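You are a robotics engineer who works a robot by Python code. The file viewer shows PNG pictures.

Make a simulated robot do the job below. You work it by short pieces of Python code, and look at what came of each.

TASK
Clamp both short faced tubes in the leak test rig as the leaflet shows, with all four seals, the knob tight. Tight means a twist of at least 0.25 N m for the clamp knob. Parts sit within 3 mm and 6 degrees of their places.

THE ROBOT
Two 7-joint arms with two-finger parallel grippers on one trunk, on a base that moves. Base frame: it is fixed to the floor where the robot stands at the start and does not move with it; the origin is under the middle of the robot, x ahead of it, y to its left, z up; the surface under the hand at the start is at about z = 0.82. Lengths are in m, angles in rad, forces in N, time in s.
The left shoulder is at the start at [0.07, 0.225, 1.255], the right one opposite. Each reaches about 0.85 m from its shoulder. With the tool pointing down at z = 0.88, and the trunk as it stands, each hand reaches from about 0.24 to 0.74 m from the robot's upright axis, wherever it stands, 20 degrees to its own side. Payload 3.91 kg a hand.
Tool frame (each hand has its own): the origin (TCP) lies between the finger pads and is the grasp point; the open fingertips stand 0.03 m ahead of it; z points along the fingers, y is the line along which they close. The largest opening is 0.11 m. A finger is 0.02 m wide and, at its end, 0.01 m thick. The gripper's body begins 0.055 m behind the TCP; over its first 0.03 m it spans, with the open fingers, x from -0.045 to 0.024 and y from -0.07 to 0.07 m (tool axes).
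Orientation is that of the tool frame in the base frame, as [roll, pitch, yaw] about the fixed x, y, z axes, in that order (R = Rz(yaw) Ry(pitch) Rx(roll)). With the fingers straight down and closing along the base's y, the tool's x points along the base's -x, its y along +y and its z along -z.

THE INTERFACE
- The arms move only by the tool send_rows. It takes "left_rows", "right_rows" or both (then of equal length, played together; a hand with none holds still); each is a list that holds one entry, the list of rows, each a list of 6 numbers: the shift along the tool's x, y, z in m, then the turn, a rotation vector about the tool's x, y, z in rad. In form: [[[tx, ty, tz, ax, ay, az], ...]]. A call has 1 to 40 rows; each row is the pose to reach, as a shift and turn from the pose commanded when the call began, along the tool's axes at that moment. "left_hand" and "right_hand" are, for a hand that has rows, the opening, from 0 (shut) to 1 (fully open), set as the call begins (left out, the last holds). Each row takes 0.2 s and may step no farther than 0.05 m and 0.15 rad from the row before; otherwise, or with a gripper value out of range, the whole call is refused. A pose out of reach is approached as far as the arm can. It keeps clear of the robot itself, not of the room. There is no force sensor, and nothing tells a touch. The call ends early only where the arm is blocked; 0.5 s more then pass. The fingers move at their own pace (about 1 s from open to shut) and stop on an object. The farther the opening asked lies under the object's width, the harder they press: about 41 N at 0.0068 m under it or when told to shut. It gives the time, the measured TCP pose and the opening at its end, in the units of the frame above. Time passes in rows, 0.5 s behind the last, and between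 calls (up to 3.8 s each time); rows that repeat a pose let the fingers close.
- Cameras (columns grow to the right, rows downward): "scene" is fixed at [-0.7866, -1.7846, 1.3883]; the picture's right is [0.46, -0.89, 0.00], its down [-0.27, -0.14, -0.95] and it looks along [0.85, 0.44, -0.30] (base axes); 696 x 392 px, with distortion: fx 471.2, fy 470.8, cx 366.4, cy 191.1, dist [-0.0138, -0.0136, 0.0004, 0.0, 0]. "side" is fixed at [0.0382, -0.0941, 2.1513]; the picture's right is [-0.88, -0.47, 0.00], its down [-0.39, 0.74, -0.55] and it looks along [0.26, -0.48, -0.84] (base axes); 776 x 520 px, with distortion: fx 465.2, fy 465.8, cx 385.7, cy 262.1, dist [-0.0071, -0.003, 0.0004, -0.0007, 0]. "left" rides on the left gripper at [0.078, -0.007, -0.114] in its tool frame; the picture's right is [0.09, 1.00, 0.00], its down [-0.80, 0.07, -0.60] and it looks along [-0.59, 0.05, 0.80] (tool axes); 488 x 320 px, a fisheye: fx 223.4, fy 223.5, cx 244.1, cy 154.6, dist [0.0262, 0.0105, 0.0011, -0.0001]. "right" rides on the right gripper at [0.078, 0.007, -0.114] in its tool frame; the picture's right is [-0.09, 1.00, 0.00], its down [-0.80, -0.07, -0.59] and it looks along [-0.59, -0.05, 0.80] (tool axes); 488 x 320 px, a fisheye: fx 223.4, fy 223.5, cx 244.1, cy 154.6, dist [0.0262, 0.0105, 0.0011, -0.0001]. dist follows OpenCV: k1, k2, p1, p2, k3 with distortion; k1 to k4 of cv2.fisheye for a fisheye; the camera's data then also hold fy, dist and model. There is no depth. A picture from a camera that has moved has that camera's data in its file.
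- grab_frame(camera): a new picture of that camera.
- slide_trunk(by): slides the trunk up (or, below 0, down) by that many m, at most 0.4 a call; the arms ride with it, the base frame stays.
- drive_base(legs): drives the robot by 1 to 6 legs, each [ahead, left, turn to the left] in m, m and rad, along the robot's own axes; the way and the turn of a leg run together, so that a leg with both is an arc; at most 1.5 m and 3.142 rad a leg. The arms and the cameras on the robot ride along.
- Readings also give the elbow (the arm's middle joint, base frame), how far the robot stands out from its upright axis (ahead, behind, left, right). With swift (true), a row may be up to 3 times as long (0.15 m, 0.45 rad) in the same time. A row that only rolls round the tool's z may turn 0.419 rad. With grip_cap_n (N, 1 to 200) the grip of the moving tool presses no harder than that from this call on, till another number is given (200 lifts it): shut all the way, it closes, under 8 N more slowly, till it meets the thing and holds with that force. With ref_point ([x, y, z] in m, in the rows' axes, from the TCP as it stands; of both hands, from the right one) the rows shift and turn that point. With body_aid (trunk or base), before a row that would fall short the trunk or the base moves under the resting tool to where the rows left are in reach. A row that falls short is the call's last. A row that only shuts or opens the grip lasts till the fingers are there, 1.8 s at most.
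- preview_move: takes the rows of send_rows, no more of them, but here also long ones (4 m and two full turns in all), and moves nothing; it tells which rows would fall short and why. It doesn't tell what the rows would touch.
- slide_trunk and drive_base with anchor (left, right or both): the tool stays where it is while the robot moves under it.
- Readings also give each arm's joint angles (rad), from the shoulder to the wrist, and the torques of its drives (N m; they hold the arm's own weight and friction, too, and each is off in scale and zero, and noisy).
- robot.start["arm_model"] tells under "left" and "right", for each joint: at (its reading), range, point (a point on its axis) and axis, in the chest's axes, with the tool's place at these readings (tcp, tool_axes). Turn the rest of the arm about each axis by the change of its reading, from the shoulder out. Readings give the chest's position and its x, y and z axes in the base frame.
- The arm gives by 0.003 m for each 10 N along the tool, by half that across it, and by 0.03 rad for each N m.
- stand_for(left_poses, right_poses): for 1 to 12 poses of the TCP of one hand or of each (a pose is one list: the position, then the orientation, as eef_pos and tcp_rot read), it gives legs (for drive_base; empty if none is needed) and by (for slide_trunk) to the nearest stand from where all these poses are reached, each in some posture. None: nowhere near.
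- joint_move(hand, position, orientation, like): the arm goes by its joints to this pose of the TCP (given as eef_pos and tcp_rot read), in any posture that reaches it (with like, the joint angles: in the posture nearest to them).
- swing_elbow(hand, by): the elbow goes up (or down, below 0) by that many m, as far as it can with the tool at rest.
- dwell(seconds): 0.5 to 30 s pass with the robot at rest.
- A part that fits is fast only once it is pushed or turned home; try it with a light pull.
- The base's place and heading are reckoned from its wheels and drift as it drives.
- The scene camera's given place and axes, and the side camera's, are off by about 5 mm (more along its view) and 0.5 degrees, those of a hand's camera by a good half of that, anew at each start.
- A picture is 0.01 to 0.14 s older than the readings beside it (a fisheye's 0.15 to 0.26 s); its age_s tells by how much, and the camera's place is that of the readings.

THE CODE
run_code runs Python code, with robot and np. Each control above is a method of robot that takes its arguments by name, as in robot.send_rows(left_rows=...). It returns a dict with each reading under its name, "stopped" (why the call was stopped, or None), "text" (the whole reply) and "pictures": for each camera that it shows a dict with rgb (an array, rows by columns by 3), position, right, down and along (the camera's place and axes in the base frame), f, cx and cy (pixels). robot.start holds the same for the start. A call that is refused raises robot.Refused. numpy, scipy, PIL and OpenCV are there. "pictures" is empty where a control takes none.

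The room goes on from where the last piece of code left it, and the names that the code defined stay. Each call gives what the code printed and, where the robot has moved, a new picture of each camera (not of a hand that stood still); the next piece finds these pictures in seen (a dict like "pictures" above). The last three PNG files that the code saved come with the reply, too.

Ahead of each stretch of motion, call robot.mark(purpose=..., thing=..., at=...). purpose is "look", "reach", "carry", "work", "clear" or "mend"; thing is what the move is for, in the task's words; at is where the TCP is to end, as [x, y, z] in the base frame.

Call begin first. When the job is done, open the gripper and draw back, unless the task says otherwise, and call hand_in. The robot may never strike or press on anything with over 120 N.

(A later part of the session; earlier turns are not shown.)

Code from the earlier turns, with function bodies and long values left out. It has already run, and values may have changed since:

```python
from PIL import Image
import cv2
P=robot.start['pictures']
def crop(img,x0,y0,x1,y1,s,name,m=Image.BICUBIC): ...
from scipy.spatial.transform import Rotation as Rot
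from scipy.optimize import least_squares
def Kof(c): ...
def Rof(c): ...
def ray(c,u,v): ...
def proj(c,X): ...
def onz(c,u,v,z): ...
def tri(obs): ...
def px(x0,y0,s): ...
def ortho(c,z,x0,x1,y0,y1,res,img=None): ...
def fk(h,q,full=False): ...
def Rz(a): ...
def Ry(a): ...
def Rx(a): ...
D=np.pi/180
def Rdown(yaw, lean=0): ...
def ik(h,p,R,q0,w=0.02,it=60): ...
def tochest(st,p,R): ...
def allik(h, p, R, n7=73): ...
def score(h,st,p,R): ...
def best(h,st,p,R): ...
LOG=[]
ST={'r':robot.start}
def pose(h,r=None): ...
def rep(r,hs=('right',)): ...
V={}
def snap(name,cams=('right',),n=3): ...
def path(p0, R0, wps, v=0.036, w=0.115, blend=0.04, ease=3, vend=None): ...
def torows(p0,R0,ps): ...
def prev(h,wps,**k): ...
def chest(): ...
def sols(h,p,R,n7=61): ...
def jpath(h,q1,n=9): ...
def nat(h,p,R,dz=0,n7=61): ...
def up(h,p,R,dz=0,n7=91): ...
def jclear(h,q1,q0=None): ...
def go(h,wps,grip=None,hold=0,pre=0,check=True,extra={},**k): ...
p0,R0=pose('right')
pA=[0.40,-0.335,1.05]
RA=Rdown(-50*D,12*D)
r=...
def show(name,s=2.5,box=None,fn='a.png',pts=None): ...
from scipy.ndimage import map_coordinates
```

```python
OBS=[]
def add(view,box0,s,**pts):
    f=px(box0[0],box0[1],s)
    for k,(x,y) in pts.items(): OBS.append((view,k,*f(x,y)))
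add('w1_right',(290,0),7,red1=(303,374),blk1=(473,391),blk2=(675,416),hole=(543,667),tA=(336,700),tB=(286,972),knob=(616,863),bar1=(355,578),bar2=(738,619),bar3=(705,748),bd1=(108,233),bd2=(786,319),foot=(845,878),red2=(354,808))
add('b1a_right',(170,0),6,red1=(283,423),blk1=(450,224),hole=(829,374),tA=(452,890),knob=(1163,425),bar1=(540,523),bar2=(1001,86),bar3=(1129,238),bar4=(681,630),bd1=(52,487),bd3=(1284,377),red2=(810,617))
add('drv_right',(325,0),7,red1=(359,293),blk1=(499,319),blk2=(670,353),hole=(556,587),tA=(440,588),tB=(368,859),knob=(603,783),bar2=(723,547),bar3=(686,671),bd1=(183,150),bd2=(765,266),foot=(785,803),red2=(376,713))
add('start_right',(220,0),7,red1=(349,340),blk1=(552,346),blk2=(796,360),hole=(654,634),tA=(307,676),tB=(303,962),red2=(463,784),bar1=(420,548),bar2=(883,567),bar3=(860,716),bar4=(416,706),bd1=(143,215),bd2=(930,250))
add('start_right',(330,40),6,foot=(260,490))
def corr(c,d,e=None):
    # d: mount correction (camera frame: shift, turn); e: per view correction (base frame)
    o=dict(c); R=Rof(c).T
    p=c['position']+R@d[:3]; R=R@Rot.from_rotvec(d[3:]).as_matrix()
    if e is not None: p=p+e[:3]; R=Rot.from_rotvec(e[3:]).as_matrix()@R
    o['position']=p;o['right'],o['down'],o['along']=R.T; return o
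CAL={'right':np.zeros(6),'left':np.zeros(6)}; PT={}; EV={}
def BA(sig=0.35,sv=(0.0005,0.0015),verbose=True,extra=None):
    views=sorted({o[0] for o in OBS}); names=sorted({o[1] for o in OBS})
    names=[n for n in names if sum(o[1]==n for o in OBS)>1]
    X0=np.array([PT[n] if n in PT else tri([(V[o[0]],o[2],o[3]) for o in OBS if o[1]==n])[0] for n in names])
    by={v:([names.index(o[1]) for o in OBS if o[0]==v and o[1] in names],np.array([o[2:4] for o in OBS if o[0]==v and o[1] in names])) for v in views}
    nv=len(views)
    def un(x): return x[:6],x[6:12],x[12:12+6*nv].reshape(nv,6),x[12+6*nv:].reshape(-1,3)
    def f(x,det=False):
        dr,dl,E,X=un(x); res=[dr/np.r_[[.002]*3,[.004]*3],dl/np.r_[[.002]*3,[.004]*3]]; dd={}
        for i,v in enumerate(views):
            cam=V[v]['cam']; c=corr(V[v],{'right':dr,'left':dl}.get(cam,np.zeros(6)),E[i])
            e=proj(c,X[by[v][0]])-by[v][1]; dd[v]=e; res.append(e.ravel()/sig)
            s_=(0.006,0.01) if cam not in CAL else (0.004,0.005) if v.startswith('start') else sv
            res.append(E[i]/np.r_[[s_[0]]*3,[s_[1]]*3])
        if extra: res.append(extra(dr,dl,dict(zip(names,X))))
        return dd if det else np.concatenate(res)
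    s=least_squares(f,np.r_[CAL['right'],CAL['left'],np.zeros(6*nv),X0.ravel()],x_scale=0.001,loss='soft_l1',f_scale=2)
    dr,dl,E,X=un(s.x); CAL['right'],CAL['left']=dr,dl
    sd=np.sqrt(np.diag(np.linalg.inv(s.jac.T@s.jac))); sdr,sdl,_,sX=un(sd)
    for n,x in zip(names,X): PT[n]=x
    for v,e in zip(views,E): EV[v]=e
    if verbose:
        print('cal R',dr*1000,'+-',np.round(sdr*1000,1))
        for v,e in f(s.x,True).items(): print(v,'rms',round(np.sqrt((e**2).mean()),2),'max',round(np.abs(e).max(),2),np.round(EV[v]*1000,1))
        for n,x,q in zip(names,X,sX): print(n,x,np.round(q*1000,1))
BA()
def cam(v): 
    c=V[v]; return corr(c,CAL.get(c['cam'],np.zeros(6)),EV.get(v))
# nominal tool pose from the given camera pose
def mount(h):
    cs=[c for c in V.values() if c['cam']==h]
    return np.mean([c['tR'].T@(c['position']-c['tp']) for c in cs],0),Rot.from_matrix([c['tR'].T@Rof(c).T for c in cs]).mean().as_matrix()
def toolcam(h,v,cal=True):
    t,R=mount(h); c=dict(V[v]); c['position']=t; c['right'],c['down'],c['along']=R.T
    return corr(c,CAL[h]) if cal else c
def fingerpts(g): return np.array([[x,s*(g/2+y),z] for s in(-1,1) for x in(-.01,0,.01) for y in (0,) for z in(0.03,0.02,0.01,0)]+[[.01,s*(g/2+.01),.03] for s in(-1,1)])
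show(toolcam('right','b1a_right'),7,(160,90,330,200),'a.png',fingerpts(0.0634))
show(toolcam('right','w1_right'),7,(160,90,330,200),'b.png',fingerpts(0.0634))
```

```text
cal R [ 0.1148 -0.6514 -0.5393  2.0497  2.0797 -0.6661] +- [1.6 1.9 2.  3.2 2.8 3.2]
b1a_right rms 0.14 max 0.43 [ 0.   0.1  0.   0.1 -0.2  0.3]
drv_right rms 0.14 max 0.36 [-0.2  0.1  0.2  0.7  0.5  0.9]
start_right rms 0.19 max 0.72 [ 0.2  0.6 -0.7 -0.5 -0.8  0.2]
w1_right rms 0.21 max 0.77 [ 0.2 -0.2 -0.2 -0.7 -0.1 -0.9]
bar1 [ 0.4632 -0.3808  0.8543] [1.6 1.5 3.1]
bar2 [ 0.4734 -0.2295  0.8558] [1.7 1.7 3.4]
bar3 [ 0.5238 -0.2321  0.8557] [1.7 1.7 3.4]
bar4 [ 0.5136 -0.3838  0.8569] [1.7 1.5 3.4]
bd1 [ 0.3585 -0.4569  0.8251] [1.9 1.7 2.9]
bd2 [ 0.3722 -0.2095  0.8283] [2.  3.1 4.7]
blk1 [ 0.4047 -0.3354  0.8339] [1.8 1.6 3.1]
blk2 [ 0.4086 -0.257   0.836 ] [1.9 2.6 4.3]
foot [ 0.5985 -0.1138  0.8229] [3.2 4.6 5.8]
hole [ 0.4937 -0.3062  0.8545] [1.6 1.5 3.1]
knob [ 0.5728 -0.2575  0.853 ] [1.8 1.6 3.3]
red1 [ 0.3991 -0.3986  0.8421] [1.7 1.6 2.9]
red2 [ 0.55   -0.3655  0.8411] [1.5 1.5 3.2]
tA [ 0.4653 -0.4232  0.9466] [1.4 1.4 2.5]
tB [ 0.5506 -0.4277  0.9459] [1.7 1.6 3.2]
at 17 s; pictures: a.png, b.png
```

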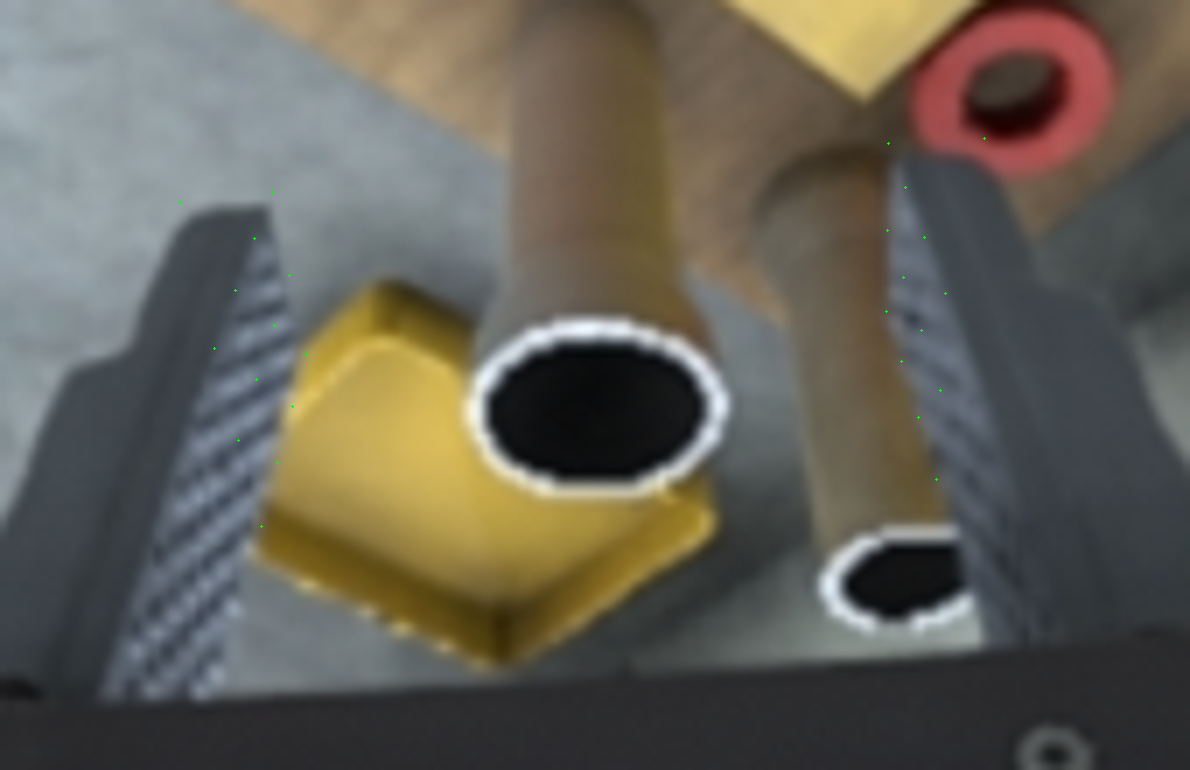

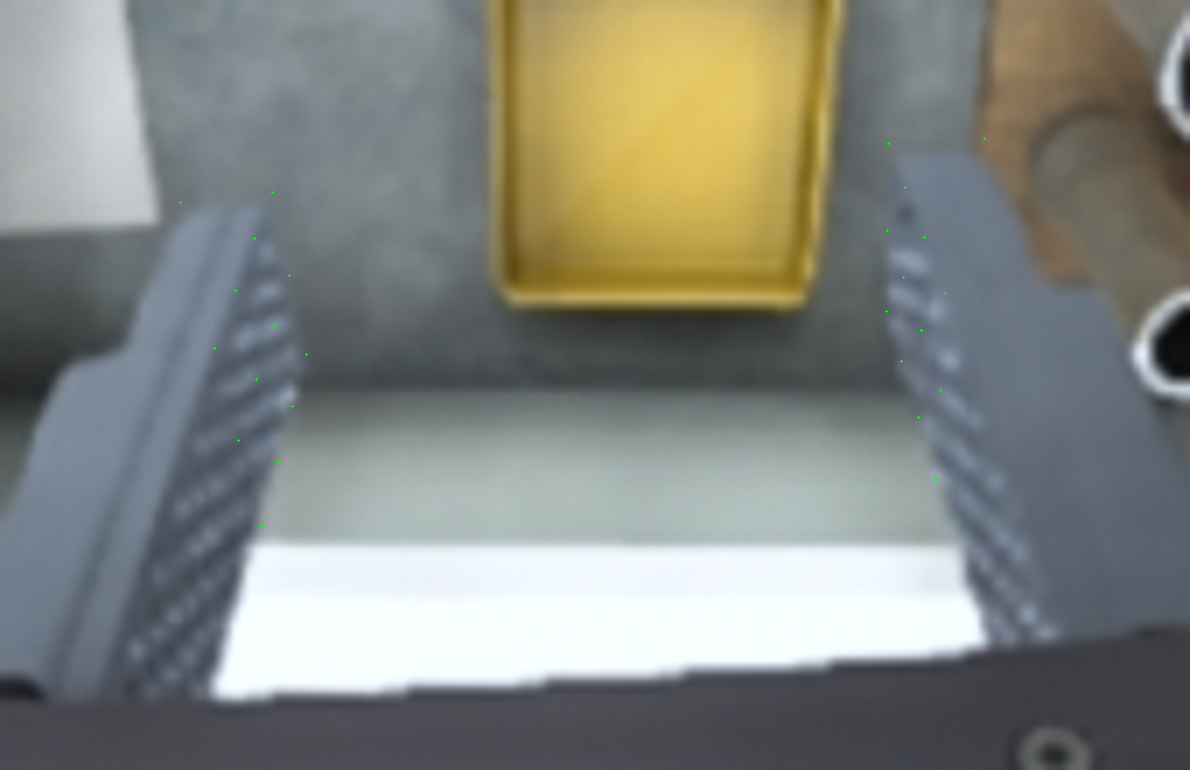

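```python
Rg=Rdown(-52*D,10*D)
def tcp_for(X,R,off): return np.array(X,float)-R@np.array(off,float)
pg=tcp_for([0.4047,-0.3354,0.8305],Rg,[0,0,0.03]); print(pg)
r=go('right',[(pg+[0,0,0.04],Rg)])
snap('b1b',('right',))
show('b1b_right',4,(90,0,420,220),'a.png')
```

```text
[ 0.4015 -0.3313  0.86  ]
t 18.6 stopped None chest [0.0241, -0.2418, 1.439] base [0.0223, -0.2447, 0.0]
right [0.4038, -0.3307, 0.9009] [3.134, 0.174, 2.23] gap 0.0634 
  q [-0.023, 0.239, -0.696, 1.642, 0.089, -1.468, 1.534] tq [7.06, -1.95, 1.41, 8.52, 0.17, -0.02, -0.04] el [0.0968, -0.5233, 1.145]
  rows 7 err mm [2.3 0.6 0.9] deg [ 0.29 -0.32 -0.15]
at 19 s; pictures: scene, right, side, a.png
```

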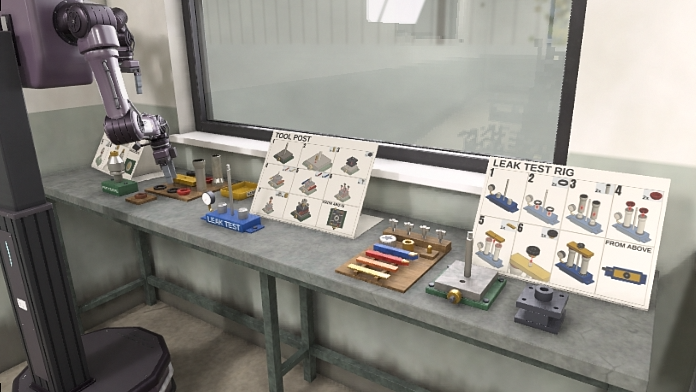

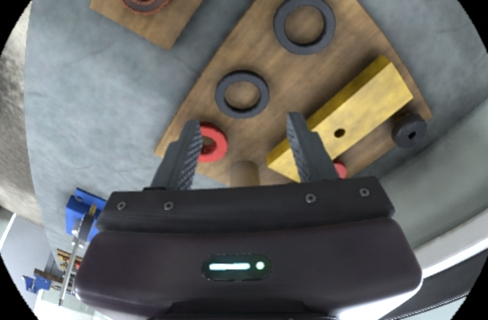

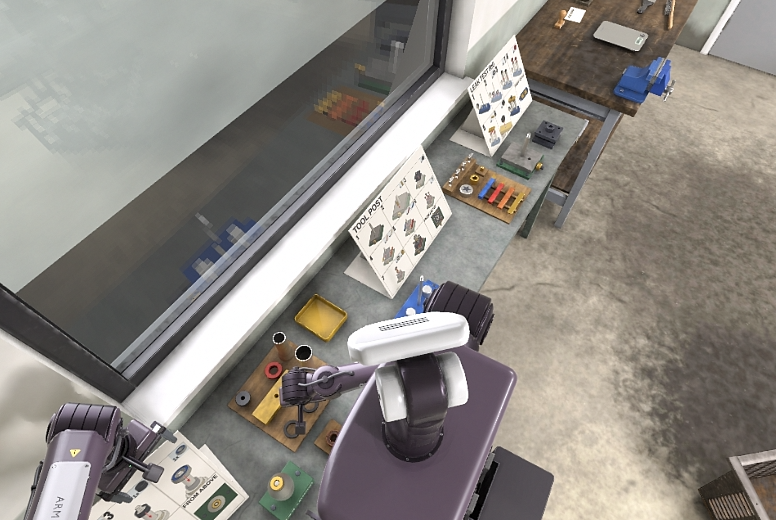

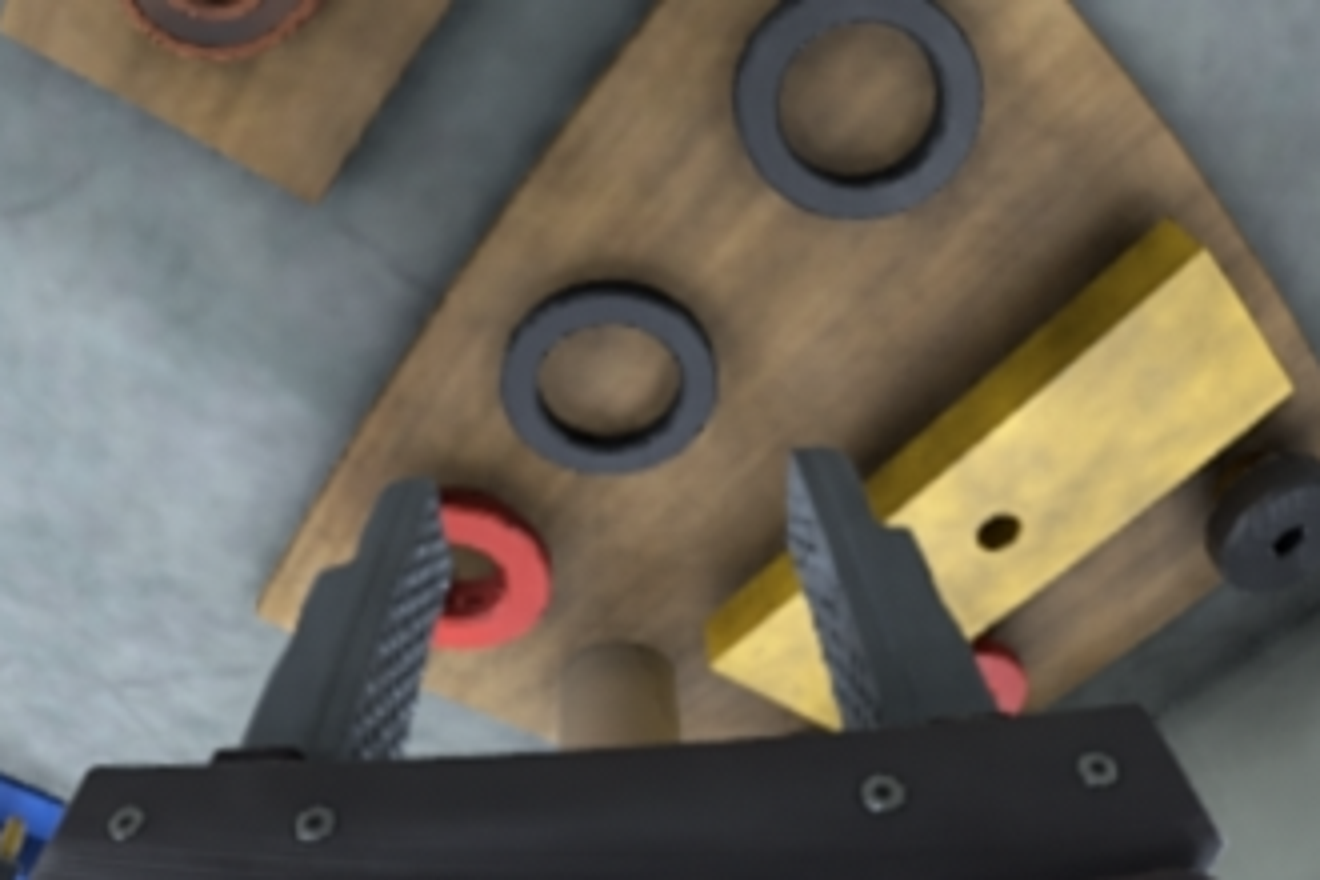

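```python
def gmask(v,gap):
    c=V[v]; tc=toolcam(c['cam'],v); m=np.zeros(c['rgb'].shape[:2],np.uint8)
    for s in(-1,1):
        X=np.array([[x,s*(gap/2+y),z] for x in(-.0105,.0105) for (y,z) in((0,.03),(.011,.03),(.013,.005),(0.02,0.002),(.022,-.055),(0,-.055))])
        cv2.fillConvexPoly(m,cv2.convexHull(np.round(proj(tc,X)).astype(np.int32)),1)
    m[186:,80:400]=1; m[179:,240:395]=1
    return cv2.dilate(m,np.ones((3,3),np.uint8))>0
def edges(img,uv,nr,w,pol=None):
    ts=np.arange(-w-1,w+1.01,0.25); S=uv[:,None]+nr[:,None]*ts[None,:,None]
    I=np.stack([map_coordinates(img[...,k].astype(float),[S[...,1],S[...,0]],order=3,mode='nearest') for k in range(3)],-1)
    G=I[:,4:]-I[:,:-4]; t=ts[2:-2]
    g=np.linalg.norm(G,axis=-1) if pol is None else np.maximum(G@np.array(pol,float),0)
    g=g*np.exp(-0.5*(t/(1.5*w))**2)
    j=np.clip(g[:,1:-1].argmax(1)+1,1,len(t)-2); i=np.arange(len(j))
    a,b,c=g[i,j-1],g[i,j],g[i,j+1]; den=a-2*b+c
    off=np.where(den<-1e-9,0.5*(a-c)/np.where(den<-1e-9,den,-1),0)
    return uv+nr*(t[j]+np.clip(off,-1,1)*0.25)[:,None],np.where((b>=a)&(b>=c),b,0)
def fitcirc(c,X,circs,free='xy',axis=None,mask=None,w=(3,2,1.5),fn=None,s=8,freer=True,minG=6,ret=False):
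    # circs: (dz,r,arc[,pol]); arc: 'all','near','far' or (a0,a1) in deg from the direction to the camera
    X=np.array(X,float); A=np.eye(3) if axis is None else axis
    d=A.T@(c['position']-X); a0=np.arctan2(d[1],d[0]); rs=np.array([k[1] for k in circs],float)
    angs=[]
    for k in circs:
        lo,hi={'all':(-180,175),'near':(-75,75),'far':(105,255)}.get(k[2],k[2]) if isinstance(k[2],str) else k[2]
        angs.append(a0+np.arange(lo,hi+1,5)*D)
    def pts(X,r,dz,a): return X+(np.stack([r*np.cos(a),r*np.sin(a),np.full(len(a),dz)],1))@A.T
    idx=['xyz'.index(f) for f in free]
    for ww in w:
        data=[]
        for k,r,a in zip(circs,rs,angs):
            uv=proj(c,pts(X,r,k[0],a)); tg=proj(c,pts(X,r,k[0],a+0.01))-uv; nr=np.stack([tg[:,1],-tg[:,0]],1); nr/=np.linalg.norm(nr,axis=1)[:,None]
            nr*=np.sign(((proj(c,pts(X,r*1.02,k[0],a))-uv)*nr).sum(1))[:,None]
            e,g=edges(c['rgb'],uv,nr,ww,k[3] if len(k)>3 else None)
            H,W=c['rgb'].shape[:2]; ok=(g>minG)&(e[:,0]>1)&(e[:,0]<W-2)&(e[:,1]>1)&(e[:,1]<H-2)
            if mask is not None: ok&=~mask[np.clip(np.round(e[:,1]).astype(int),0,H-1),np.clip(np.round(e[:,0]).astype(int),0,W-1)]
            data.append((a[ok],e[ok],nr[ok]))
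        ur=sorted(set(k[1] for k in circs)); gi=[ur.index(k[1]) for k in circs]
        def un(x):
            Y=X+A[:,idx]@x[:len(idx)]; r=rs+(x[len(idx):][gi] if freer else 0); return Y,r
        def f(x):
            Y,r=un(x); o=[((proj(c,pts(Y,rr,k[0],a))-e)*nr).sum(1) for k,rr,(a,e,nr) in zip(circs,r,data) if len(a)]
            return np.concatenate(o+([x[len(idx):]/0.003] if freer else []))
        so=least_squares(f,np.zeros(len(idx)+(len(ur) if freer else 0)),x_scale=0.001,loss='cauchy',f_scale=0.4); X,rs=un(so.x)
    med=np.median(np.abs(so.fun))
    if fn:
        al=np.vstack([proj(c,pts(X,r,k[0],a)) for k,r,a in zip(circs,rs,angs)])
        x0,y0=np.maximum(al.min(0).astype(int)-12,0); x1,y1=np.minimum(al.max(0).astype(int)+12,c['rgb'].shape[1::-1])
        s=min(s,1000/(x1-x0))
        im=np.array(Image.fromarray(c['rgb'][y0:y1,x0:x1]).resize((int((x1-x0)*s),int((y1-y0)*s)),Image.BICUBIC))
        for q,col in ((al,(0,255,0)),(np.vstack([d[1] for d in data]),(255,0,255))):
            for u,v in q: cv2.circle(im,(int(round((u-x0+.5)*s-.5)),int(round((v-y0+.5)*s-.5))),1,col,-1)
        Image.fromarray(im).save(fn)
    if not ret: print('  fit',X,'r',np.round(rs*1000,2),'med',round(med,2),'n',len(so.fun))
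    return X,rs
def setobs(v,n,X,c=None):
    global OBS
    OBS=[o for o in OBS if not(o[0]==v and o[1]==n)]; OBS.append((v,n,*proj(c or cam(v),X)[0]))
BLK=lambda t=0.006:[(0,0.023,'far'),(-t,0.023,'near'),(0,0.0155,'near'),(-t,0.0155,'far')]
for v,gap in (('b1b_right',0.0634),('b1a_right',0.0634),('w1_right',0.0634),('drv_right',.11),('start_right',.11)):
    for n in ('blk1','blk2'):
        if v=='b1a_right' and n=='blk2': continue
        print(v,n); X,_=fitcirc(cam(v),PT[n],BLK(),mask=gmask(v,gap),fn=('a.png' if n=='blk1' else 'b.png') if v=='b1b_right' else None); setobs(v,n,X)
add('b1b_right',(90,0),4,hole=(998,532),bar1=(713,667),bar2=(1203,250),bar3=(1294,387),bd1=(255,613),knob=(1288,541))
BA()
```

```text
b1b_right blk1
  fit [ 0.4053 -0.3337  0.8339] r [23.54 23.54 15.64 15.64] med 0.12 n 126
b1b_right blk2
  fit [ 0.4088 -0.2548  0.836 ] r [23.43 23.43 15.77 15.77] med 0.18 n 112
b1a_right blk1
  fit [ 0.4047 -0.3356  0.8339] r [24.18 24.18 15.7  15.7 ] med 0.1 n 126
w1_right blk1
  fit [ 0.4049 -0.3342  0.8339] r [24.01 24.01 15.72 15.72] med 0.1 n 126
w1_right blk2
  fit [ 0.4089 -0.2557  0.836 ] r [23.78 23.78 15.28 15.28] med 0.08 n 126
drv_right blk1
  fit [ 0.4052 -0.334   0.8339] r [23.81 23.81 15.67 15.67] med 0.05 n 126
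drv_right blk2
  fit [ 0.4094 -0.256   0.836 ] r [23.68 23.68 15.49 15.49] med 0.1 n 126
start_right blk1
  fit [ 0.4054 -0.3349  0.8339] r [24.07 24.07 15.52 15.52] med 0.09 n 126
start_right blk2
  fit [ 0.4093 -0.2559  0.836 ] r [23.94 23.94 15.46 15.46] med 0.09 n 125
cal R [-1.0245 -1.6688 -1.794   2.7873  0.3942  0.0182] +- [1.6 1.9 2.1 2.8 2.5 3. ]
b1a_right rms 0.15 max 0.28 [ 0.4  0.3 -0.4  0.8 -0.6  1.5]
b1b_right rms 0.25 max 0.92 [-0.4 -0.1  0.4 -0.   0.1 -1.3]
drv_right rms 0.16 max 0.35 [-0.2 -0.1  0.1 -0.   0.4  0.7]
start_right rms 0.24 max 0.76 [ 0.4  1.4 -0.7 -0.3 -0.8  0.7]
w1_right rms 0.24 max 0.74 [ 0.2 -0.1 -0.2 -0.8 -0.2 -0.7]
bar1 [ 0.4637 -0.3806  0.8504] [1.5 1.4 2.6]
bar2 [ 0.4732 -0.2286  0.8524] [1.6 1.5 2.7]
bar3 [ 0.5245 -0.2306  0.8508] [1.6 1.5 2.6]
bar4 [ 0.5135 -0.3839  0.8535] [1.6 1.5 3.1]
bd1 [ 0.3571 -0.4574  0.8218] [1.6 1.6 2.6]
bd2 [ 0.3712 -0.2079  0.8242] [1.8 3.  4.3]
blk1 [ 0.4037 -0.3347  0.8315] [1.5 1.5 2.6]
blk2 [ 0.4083 -0.2544  0.8315] [1.6 1.6 2.8]
foot [ 0.5998 -0.1113  0.8181] [3.1 4.5 5.3]
hole [ 0.4935 -0.3058  0.8509] [1.5 1.4 2.6]
knob [ 0.5737 -0.2564  0.8494] [1.6 1.4 2.6]
red1 [ 0.398  -0.3988  0.8388] [1.5 1.5 2.6]
red2 [ 0.5503 -0.3656  0.8375] [1.4 1.4 2.8]
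tA [ 0.4646 -0.4236  0.9443] [1.3 1.4 2.4]
tB [ 0.5506 -0.4282  0.9434] [1.7 1.5 3.1]
at 19 s; pictures: a.png, b.png
```

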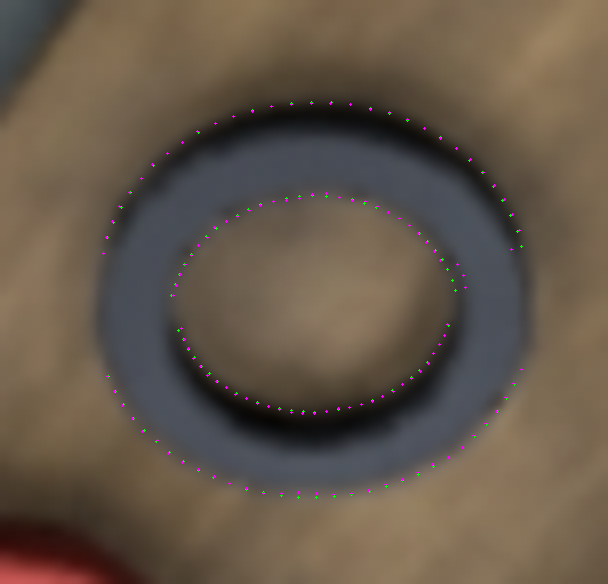

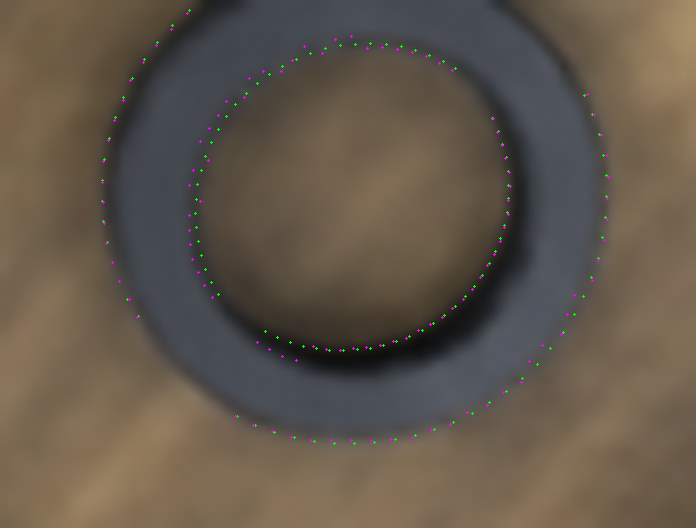

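```python
def tile(lst,s,fn):
    ims=[np.array(Image.fromarray((V[v] if isinstance(v,str) else v)['rgb'][y0:y0+h,x0:x0+w]).resize((w*s,h*s),Image.BICUBIC)) for v,x0,y0,w,h in lst]
    Image.fromarray(np.hstack(ims)).save(fn)
tile([('b1a_right',170,110,45,60),('b1a_right',275,105,45,60)],14,'a.png')
tile([('drv_right',140,110,45,60),('drv_right',305,100,45,60)],14,'b.png')
tile([('start_right',140,110,45,60),('start_right',305,100,45,60)],14,'c.png')
for g in (0.0634,0.1102):
    print(proj(toolcam('right','b1b_right'),[[x,s*g/2,0.03] for s in(-1,1) for x in(.01,-.01)]))
```

```text
[[200.7799 118.904 ]
 [205.6111 141.7519]
 [288.1168 112.0905]
 [287.6828 135.7201]]
[[170.9002 122.0891]
 [177.2714 144.1417]
 [319.3236 110.5535]
 [317.0814 133.8806]]
at 19 s; pictures: a.png, b.png, c.png
```

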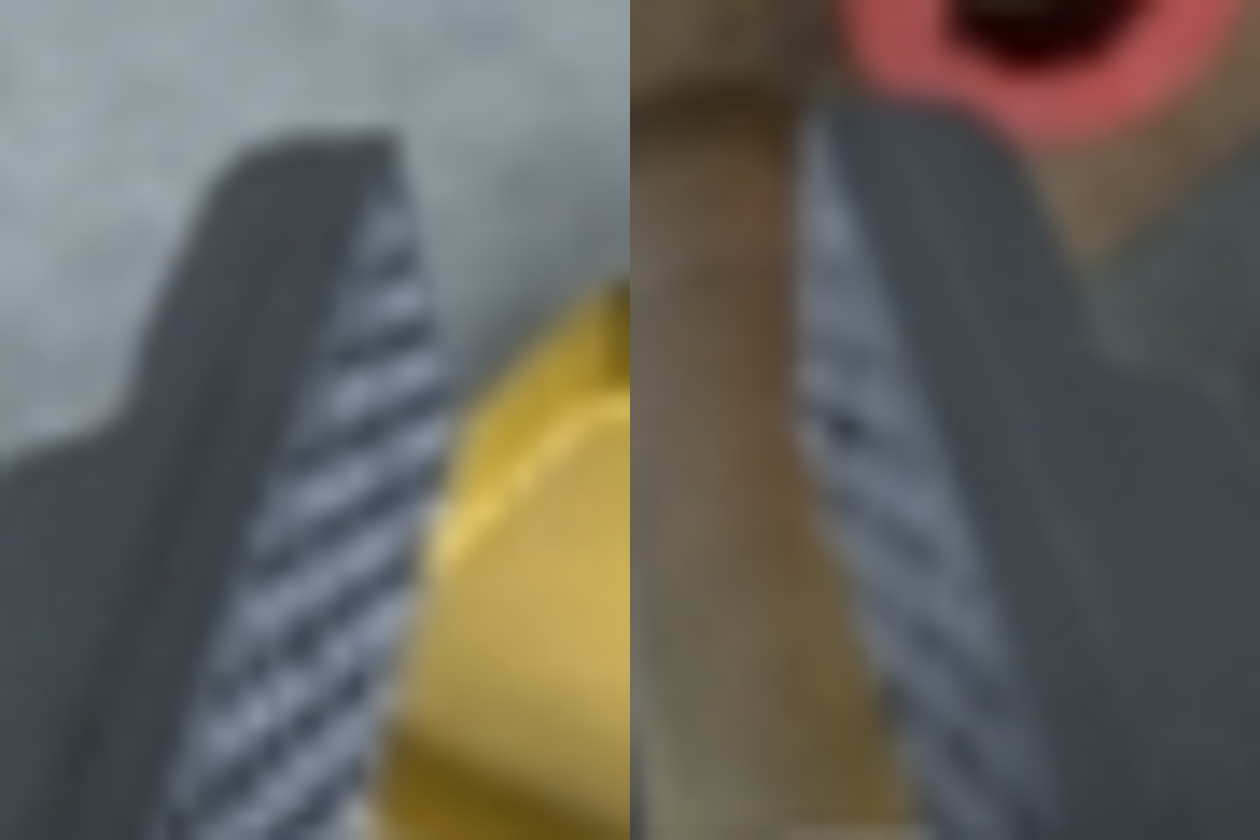

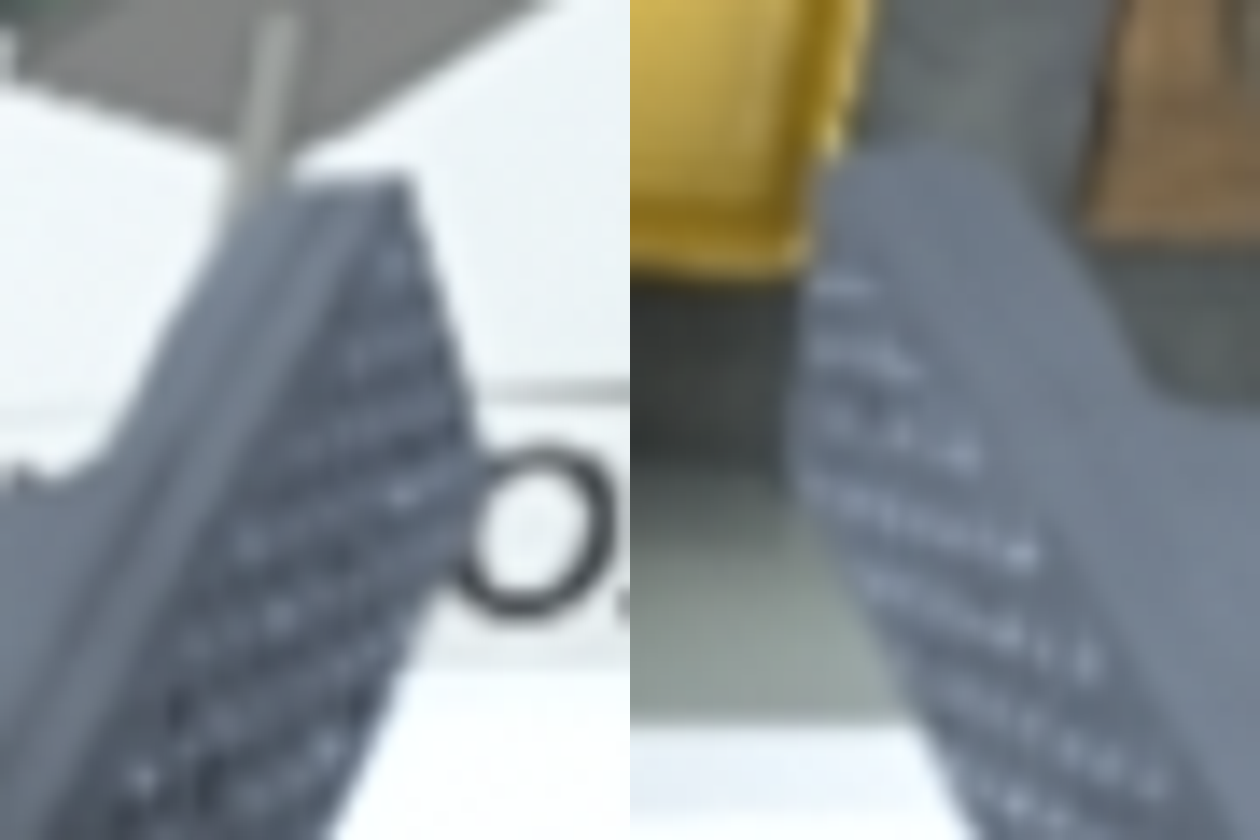

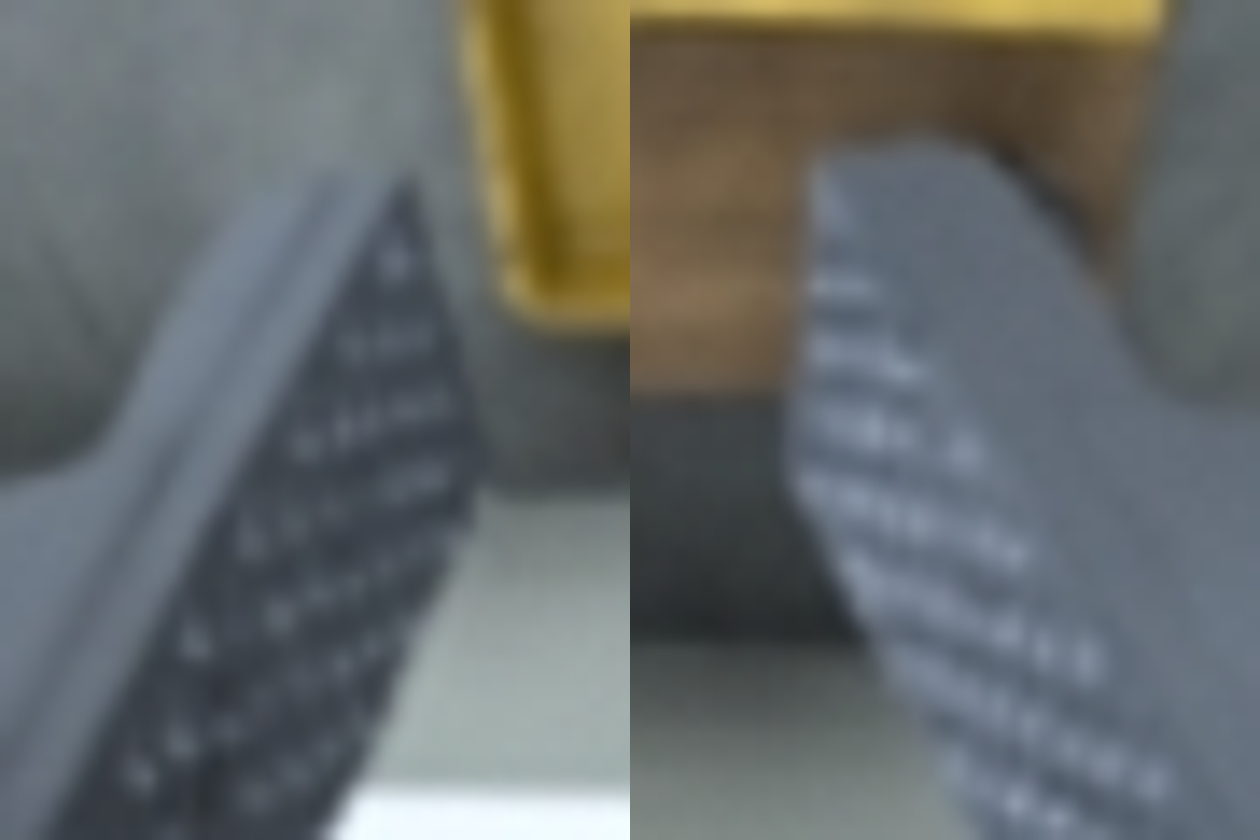

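```python
FO={0.064:np.array([[198.25,118.5],[202.5,142.0],[287.5,111.7],[286.5,135.6]]),0.1102:np.array([[168.96,121.5],[174.5,143.8],[317.75,110.1],[315.6,133.5]])}
def mkextra():
    tc0=toolcam('right','b1b_right',False)
    def extra(dr,dl,X):
        o=[]
        for g,uv in FO.items():
            o.append((proj(corr(tc0,dr),[[x,s*(g+0.0004)/2,0.03] for s in(-1,1) for x in(.01,-.01)])-uv).ravel()/0.5)
        for grp in (('bar1','bar2','bar3','bar4','hole'),('blk1','blk2'),('red1','red2'),('tA','tB'),('bd1','bd2')):
            z=np.array([X[n][2] for n in grp]); o.append((z-z.mean())/0.0003)
        return np.concatenate(o)
    return extra
BA(extra=mkextra()); print(mount('right')[0])
print(np.round(mkextra()(CAL['right'],None,PT)[:16]*0.5,2))
def tcp_cam(v):
    # tool pose implied by the picture's camera data
    c=V[v]; t,R=mount(c['cam']); Rt=Rof(c).T@R.T; return c['position']-Rt@t,Rt
print(tcp_cam('b1b_right')[0],pose('right')[0])
X,_=fitcirc(cam('b1b_right'),PT['blk1'],BLK(),free='xy',mask=gmask('b1b_right',.0634))
for t in (0.005,0.006,0.007,0.008): fitcirc(cam('b1b_right'),PT['blk1'],BLK(t),free='xy',mask=gmask('b1b_right',.0634))
```

```text
cal R [ 0.6009 -1.8543 -1.2263  0.6583 -0.3708 -0.7147] +- [0.4 0.4 0.5 2.3 2.1 1.9]
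b1a_right rms 0.15 max 0.32 [ 0.4  0.4 -0.5  1.3 -0.5  1.4]
b1b_right rms 0.29 max 0.98 [-0.5 -0.1  0.6 -0.2 -0.1 -1.3]
drv_right rms 0.18 max 0.38 [-0.1 -0.1  0.1 -0.2  0.1  0.6]
start_right rms 0.27 max 0.85 [ 0.7  1.  -0.6 -0.6 -0.4  0.1]
w1_right rms 0.24 max 0.75 [ 0.3 -0.2 -0.2 -1.3 -0.5 -1. ]
bar1 [ 0.4647 -0.38    0.8511] [0.8 0.7 1. ]
bar2 [ 0.4751 -0.2282  0.8513] [0.8 0.7 1.1]
bar3 [ 0.5255 -0.2305  0.8511] [0.9 0.7 1.1]
bar4 [ 0.5159 -0.3841  0.8512] [1.  0.9 1.1]
bd1 [ 0.3585 -0.457   0.8221] [0.7 0.8 1. ]
bd2 [ 0.3728 -0.2066  0.8222] [0.9 1.2 1.1]
blk1 [ 0.4051 -0.3345  0.8315] [0.7 0.7 1.1]
blk2 [ 0.4097 -0.2542  0.8314] [0.7 0.6 1.2]
foot [ 0.6009 -0.1115  0.8183] [2.8 4.2 4.7]
hole [ 0.4946 -0.3055  0.8511] [0.8 0.6 1.1]
knob [ 0.5748 -0.2562  0.8494] [1.2 0.7 1.3]
red1 [ 0.3995 -0.3984  0.8384] [0.7 0.7 1.1]
red2 [ 0.5512 -0.3653  0.8383] [1.  0.8 1.2]
tA [ 0.4658 -0.423   0.9443] [0.6 0.6 0.9]
tB [ 0.5512 -0.4279  0.9442] [0.9 0.8 0.9]
[ 0.0781  0.0068 -0.1137]
[-0.28  0.14  0.48 -0.49 -0.55 -0.04  0.08 -0.21 -0.39  0.3   0.57  0.07  0.22  0.04  0.18  0.09]
[ 0.403  -0.3302  0.9016] [ 0.4038 -0.3307  0.9009]
  fit [ 0.405  -0.3344  0.8315] r [23.97 23.97 15.89 15.89] med 0.11 n 126
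  fit [ 0.4049 -0.3342  0.8315] r [24.09 24.09 15.63 15.63] med 0.08 n 126
  fit [ 0.405  -0.3344  0.8315] r [23.97 23.97 15.89 15.89] med 0.11 n 126
  fit [ 0.4052 -0.3346  0.8315] r [23.82 23.82 16.15 16.15] med 0.15 n 126
  fit [ 0.4054 -0.3349  0.8315] r [23.68 23.68 16.44 16.44] med 0.2 n 126
at 19 s; pictures: none, as the robot has not moved
```

```python
EST={}
def setest(v):
    c=V[v]; h=c['cam']; pc,Rc=tcp_cam(v); pr,Rr=c['tp'],c['tR']
    if v in EV:
        e=EV[v]; t,_=mount(h); Rc2=Rot.from_rotvec(e[3:]).as_matrix()@Rc; pc=c['position']+e[:3]-Rc2@t; Rc=Rc2; w=0.75
    else: w=0.5
    EST[h]=(ST['r']['clock'],pc*w+pr*(1-w),Rot.from_matrix([Rc,Rr]).mean([w,1-w]).as_matrix())
    return EST[h][1:]
def est(h):
    if h in EST and EST[h][0]==ST['r']['clock']: return EST[h][1:]
    return pose(h)
def go(h,wps,grip=None,hold=0,pre=0,check=True,extra={},start=None,**k):
    p0,R0=start or est(h); ps=[(p0,R0)]*pre+(path(p0,R0,wps,**k) if wps else []); ps+= [ps[-1]]*hold
    rows=torows(p0,R0,ps)
    if check:
        t=robot.preview_move(**{h+'_rows':[rows]})['text']
        if 'every row is in reach' not in t:
            print('NOT MOVED:',t); return None
    kw={h+'_rows':[rows]}; kw.update(extra)
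    if grip is not None: kw[h+'_hand']=float(grip)
    r=robot.send_rows(**kw); rep(r,(h,)); ST['aim_'+h]=ps[-1]
    p,R=pose(h); print('  rows',len(rows),'err mm',np.round((p-ps[-1][0])*1000,1),'deg',np.round(Rot.from_matrix(R@ps[-1][1].T).as_rotvec()/D,2))
    return r
def grip(h,val,cap=None,n=1):
    kw={h+'_rows':[[[0.]*6]*n],h+'_hand':float(val)}
    if cap: kw['grip_cap_n']=cap
    r=robot.send_rows(**kw); rep(r,(h,)); return r
print(setest('b1b_right'))
pg=tcp_for([0.4050,-0.3344,0.8280],Rg,[0,0,0.03])
r=go('right',[(pg,Rg)],v=0.016,ease=2)
snap('b1c',('right',)); show('b1c_right',6,(150,50,340,200),'a.png')
print(tcp_cam('b1c_right')[0]-pg)
X,_=fitcirc(cam('b1c_right'),PT['blk1'],BLK(0.0055),free='xy',mask=gmask('b1c_right',.0634),fn='b.png')
X,_=fitcirc(cam('b1c_right'),PT['blk1'],BLK(0.0055),free='xyz',freer=False,mask=gmask('b1c_right',.0634))
```

```text
(array([ 0.4027, -0.3305,  0.9019]), array([[-0.6045,  0.7887,  0.1116],
       [ 0.7776,  0.6147, -0.1324],
       [-0.173 ,  0.0068, -0.9849]]))
t 19.7 stopped None chest [0.0244, -0.2421, 1.4397] base [0.0223, -0.2447, 0.0]
right [0.4044, -0.3304, 0.8621] [3.14, 0.174, 2.233] gap 0.0634 
  q [-0.002, 0.204, -0.705, 1.491, 0.098, -1.361, 1.531] tq [4.29, -2.14, 0.64, 5.0, -0.3, 0.01, -0.05] el [0.1053, -0.5154, 1.1429]
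  rows 4 err mm [ 2.6 -0.1  4.6] deg [ 0.08 -0.05 -0.04]
[ 0.0017 -0.      0.0037]
  fit [ 0.4067 -0.3358  0.8315] r [24.72 24.72 16.19 16.19] med 0.09 n 125
  fit [ 0.403  -0.3303  0.8395] r [23.  23.  15.5 15.5] med 0.13 n 123
at 20 s; pictures: scene, right, side, a.png, b.png
```

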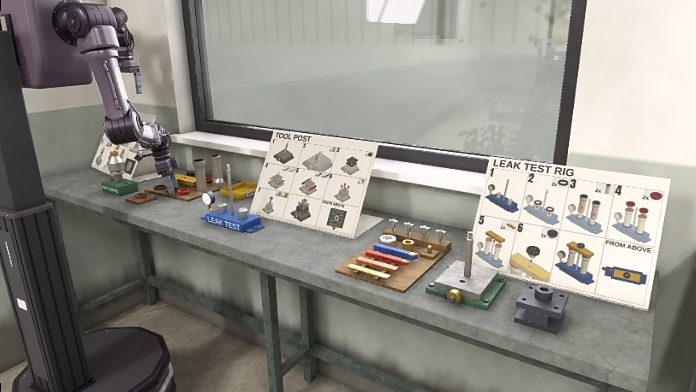

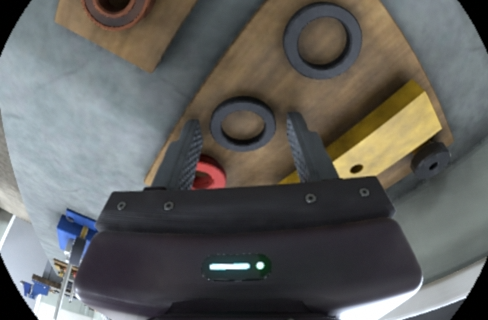

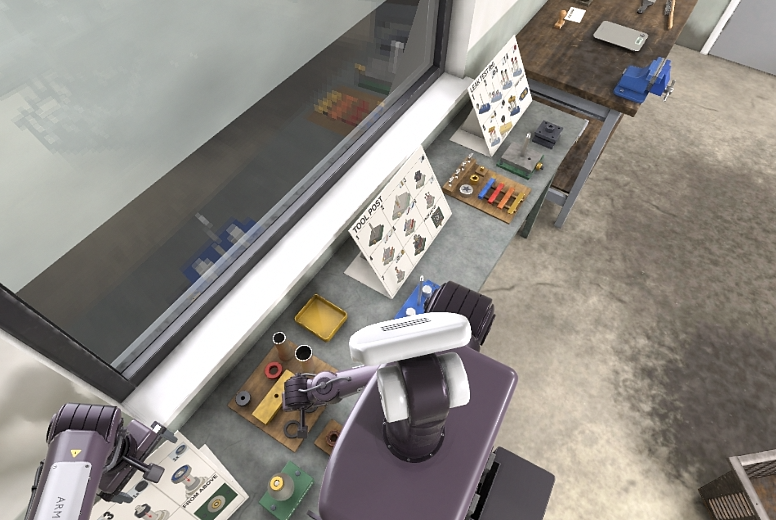

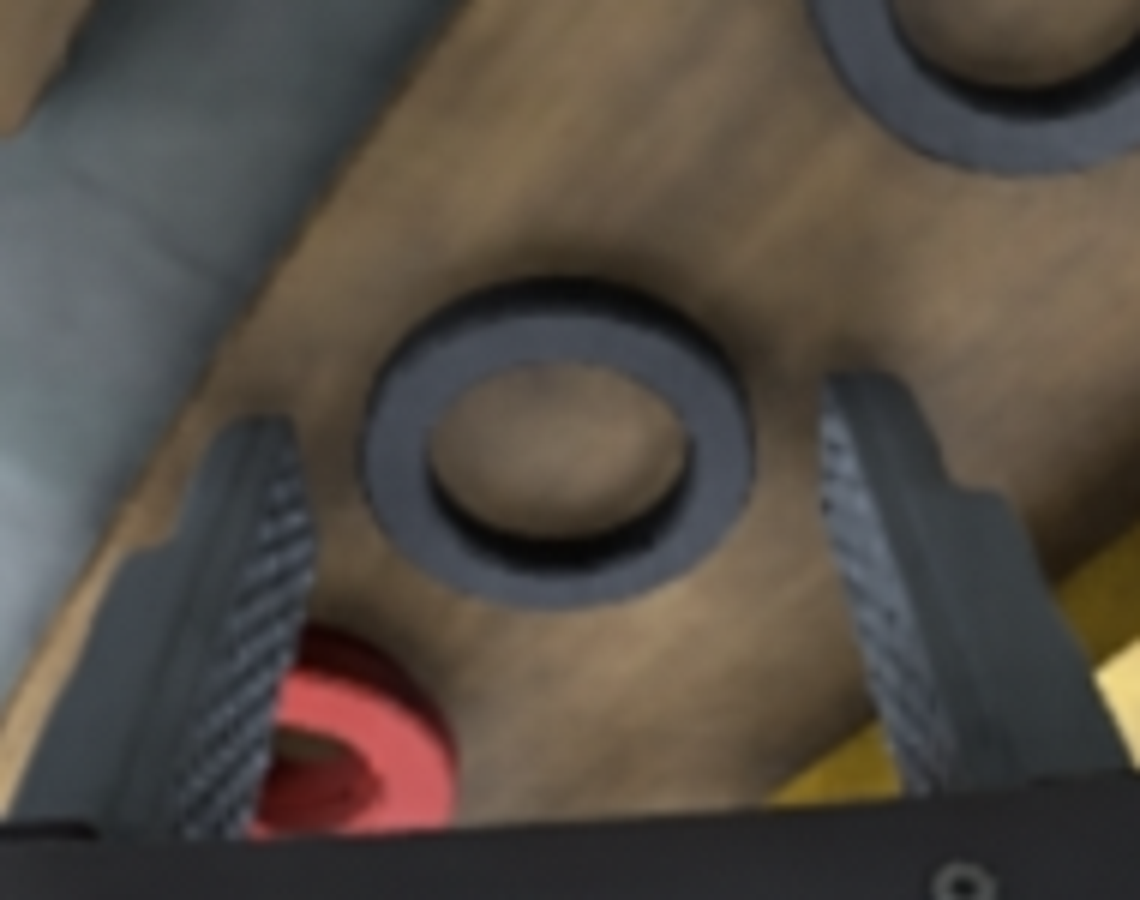

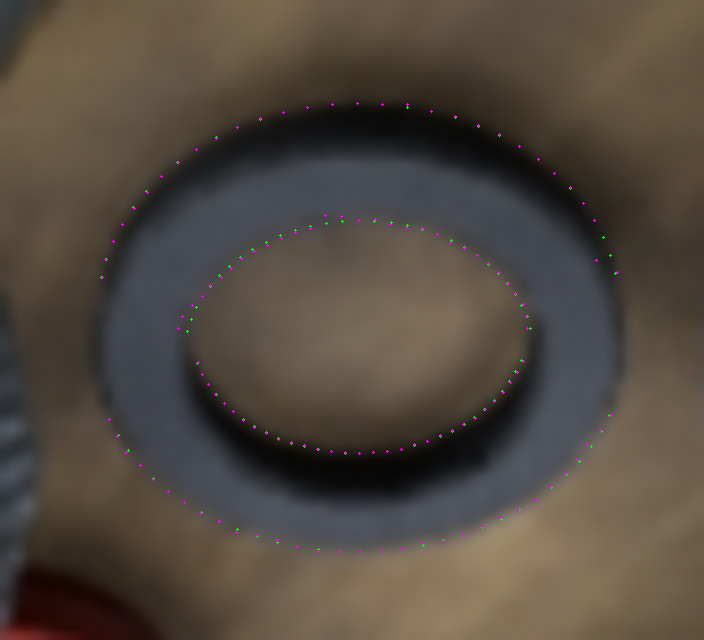

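```python
setobs('b1c_right','blk1',X)
X2,_=fitcirc(cam('b1c_right'),PT['blk2']+[0,0,0.003],BLK(0.0055),free='xy',mask=gmask('b1c_right',.0634)); setobs('b1c_right','blk2',X2)
ZK={'blk1':(0.836,0.0007)}
def mkextra():
    tc0=toolcam('right','b1b_right',False)
    def extra(dr,dl,X):
        o=[]
        for g,uv in FO.items():
            o.append((proj(corr(tc0,dr),[[x,s*(g+0.0004)/2,0.03] for s in(-1,1) for x in(.01,-.01)])-uv).ravel()/0.5)
        for grp in GR:
            z=np.array([X[n][2] for n in grp if n in X])
            if len(z)>1: o.append((z-z.mean())/0.0003)
        o.append(np.array([(X[n][2]-z)/s for n,(z,s) in ZK.items()]))
        return np.concatenate(o)
    return extra
GR=[('bar1','bar2','bar3','bar4','hole'),('blk1','blk2'),('red1','red2'),('tA','tB'),('bd1','bd2')]
BA(sv=(0.001,0.002),extra=mkextra())
p,R=setest('b1c_right'); print(p, R.T@(PT['blk1']-p))
```

```text
fit [ 0.4096 -0.2536  0.8344] r [24.01 24.01 16.36 16.36] med 0.34 n 126
cal R [ 0.3096 -1.6001 -1.3315  0.7804  2.1657  0.1665] +- [0.4 0.4 0.5 2.5 2.4 2. ]
b1a_right rms 0.11 max 0.27 [ 0.4  0.4 -0.1  0.2 -0.5  0.9]
b1b_right rms 0.26 max 0.86 [-0.8 -0.2  2.7 -0.2 -0.5 -1.5]
b1c_right rms 0.06 max 0.07 [-0.2 -0.6 -0.2 -0.1  0.1 -0.4]
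drv_right rms 0.16 max 0.31 [-0.2  0.3  0.5  0.3 -0.1  0.9]
start_right rms 0.27 max 0.83 [ 0.9  1.2 -0.3 -0.6 -0.4  0.4]
w1_right rms 0.24 max 0.74 [ 0.7  0.1 -0.5 -0.3 -0.3 -0.6]
bar1 [ 0.4641 -0.3791  0.8545] [0.9 0.8 0.9]
bar2 [ 0.4743 -0.2283  0.8548] [0.9 0.8 0.9]
bar3 [ 0.5244 -0.2305  0.8546] [1.  0.9 0.9]
bar4 [ 0.515  -0.3831  0.8547] [1.  0.9 0.9]
bd1 [ 0.3587 -0.4559  0.8251] [0.8 0.8 1. ]
bd2 [ 0.3727 -0.2062  0.8251] [1.  1.3 1.1]
blk1 [ 0.4048 -0.3339  0.8353] [0.7 0.7 0.7]
blk2 [ 0.4092 -0.2542  0.8352] [0.8 0.7 0.8]
foot [ 0.5992 -0.1122  0.8228] [2.8 4.2 4.6]
hole [ 0.4938 -0.3051  0.8546] [0.9 0.8 0.9]
knob [ 0.5733 -0.2561  0.8531] [1.2 0.9 1.2]
red1 [ 0.3995 -0.3975  0.8412] [0.8 0.8 1.1]
red2 [ 0.5504 -0.3644  0.8412] [1.  0.9 1.1]
tA [ 0.4655 -0.4221  0.9462] [0.7 0.7 0.9]
tB [ 0.5506 -0.4269  0.9462] [1.  0.9 0.9]
[ 0.4035 -0.3308  0.8614] [ 0.0014 -0.0009  0.0262]
at 20 s; pictures: none, as the robot has not moved
```

```python
g=snap('b1d',('right',))
a,b=V['b1c_right'],V['b1d_right']
print(a['age_s'],b['age_s'],a['position'],b['position'],seen['right']['position'],seen['right']['age_s'])
print(np.abs(a['rgb'].astype(float)-b['rgb']).mean(), g)
for v in ('b1c_right','b1d_right'):
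    fitcirc(corr(V['b1c_right']|{'rgb':V[v]['rgb']},CAL['right']),PT['blk1'],BLK(0.0055),free='xy',mask=gmask('b1c_right',.0634))
print([ (r['clock'], r['pictures'].keys()) for r in LOG])
```

```text
0.193 0.193 [ 0.3494 -0.2498  0.9596] [ 0.3494 -0.2498  0.9596] [ 0.3494 -0.2498  0.9596] 0.193
2.7571465163934428 {'stopped': None, 'text': 'taken', 'taken': '', 'pictures': {'right': {'position': array([ 0.3494, -0.2498,  0.9596]), 'right': array([0.8383, 0.5449, 0.0147]), 'down': array([ 0.3668, -0.584 ,  0.7241]), 'along': array([ 0.4031, -0.6017, -0.6895]), 'f': 223.4, 'cx': 244.1, 'cy': 154.6, 'fy': 223.5, 'dist': array([ 0.0262,  0.0105,  0.0011, -0.0001]), 'model': 'fisheye', 'age_s': 0.193, 'rgb': array([[[0, 0, 0],
        [1, 1, 1],
        [1, 0, 0],
        ...,
        [0, 0, 0],
        [0, 0, 0],
        [0, 0, 0]],

       [[0, 0, 0],
        [1, 1, 0],
        [0, 0, 0],
        ...,
        [0, 0, 0],
        [0, 0, 1],
        [0, 0, 0]],

       [[0, 1, 0],
        [0, 0, 0],
        [0, 0, 0],
        ...,
        [0, 0, 0],
        [0, 0, 0],
        [0, 0, 0]],

       ...,

       [[1, 1, 2],
        [0, 0, 1],
        [0, 0, 0],
        ...,
        [0, 0, 0],
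        [0, 0, 0],
        [0, 0, 0]],

       [[0, 0, 0],
        [0, 0, 0],
        [0, 0, 0],
        ...,
        [0, 0, 0],
        [0, 0, 0],
        [0, 1, 0]],

       [[0, 0, 0],
        [0, 0, 1],
        [0, 1, 1],
        ...,
        [0, 0, 0],
        [0, 0, 0],
        [0, 1, 0]]], shape=(320, 488, 3), dtype=uint8)}}}
  fit [ 0.4052 -0.3333  0.8353] r [23.99 23.99 15.79 15.79] med 0.09 n 126
  fit [ 0.4052 -0.3334  0.8353] r [24.   24.   15.81 15.81] med 0.09 n 126
[(5.8, dict_keys([])), (8.4, dict_keys([])), (9.9, dict_keys([])), (12.0, dict_keys([])), (16.9, dict_keys([])), (18.6, dict_keys([])), (19.7, dict_keys([]))]
at 20 s; pictures: none, as the robot has not moved
```

```python
del V['b1d_right']
p0,R0=est('right')
up_=R0.T@np.array([0,0,0.0042])
r=robot.send_rows(right_rows=[[list(up_)+[0,0,0]]*5],right_hand=0.0,grip_cap_n=15); rep(r)
snap('b1e',('right',)); show('b1e_right',6,(150,50,340,200),'a.png')
print(setest('b1e_right')[0])
```

```text
t 21.2 stopped None chest [0.0256, -0.2426, 1.4392] base [0.0223, -0.2447, 0.0]
right [0.4032, -0.33, 0.8604] [3.14, 0.172, 2.233] gap 0.0475 
  q [-0.005, 0.209, -0.709, 1.499, 0.101, -1.365, 1.531] tq [5.24, -1.23, 0.93, 7.99, 0.11, -0.22, 0.0] el [0.1035, -0.5184, 1.1395]
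[ 0.403  -0.3301  0.8605]
at 21 s; pictures: scene, right, side, a.png
```

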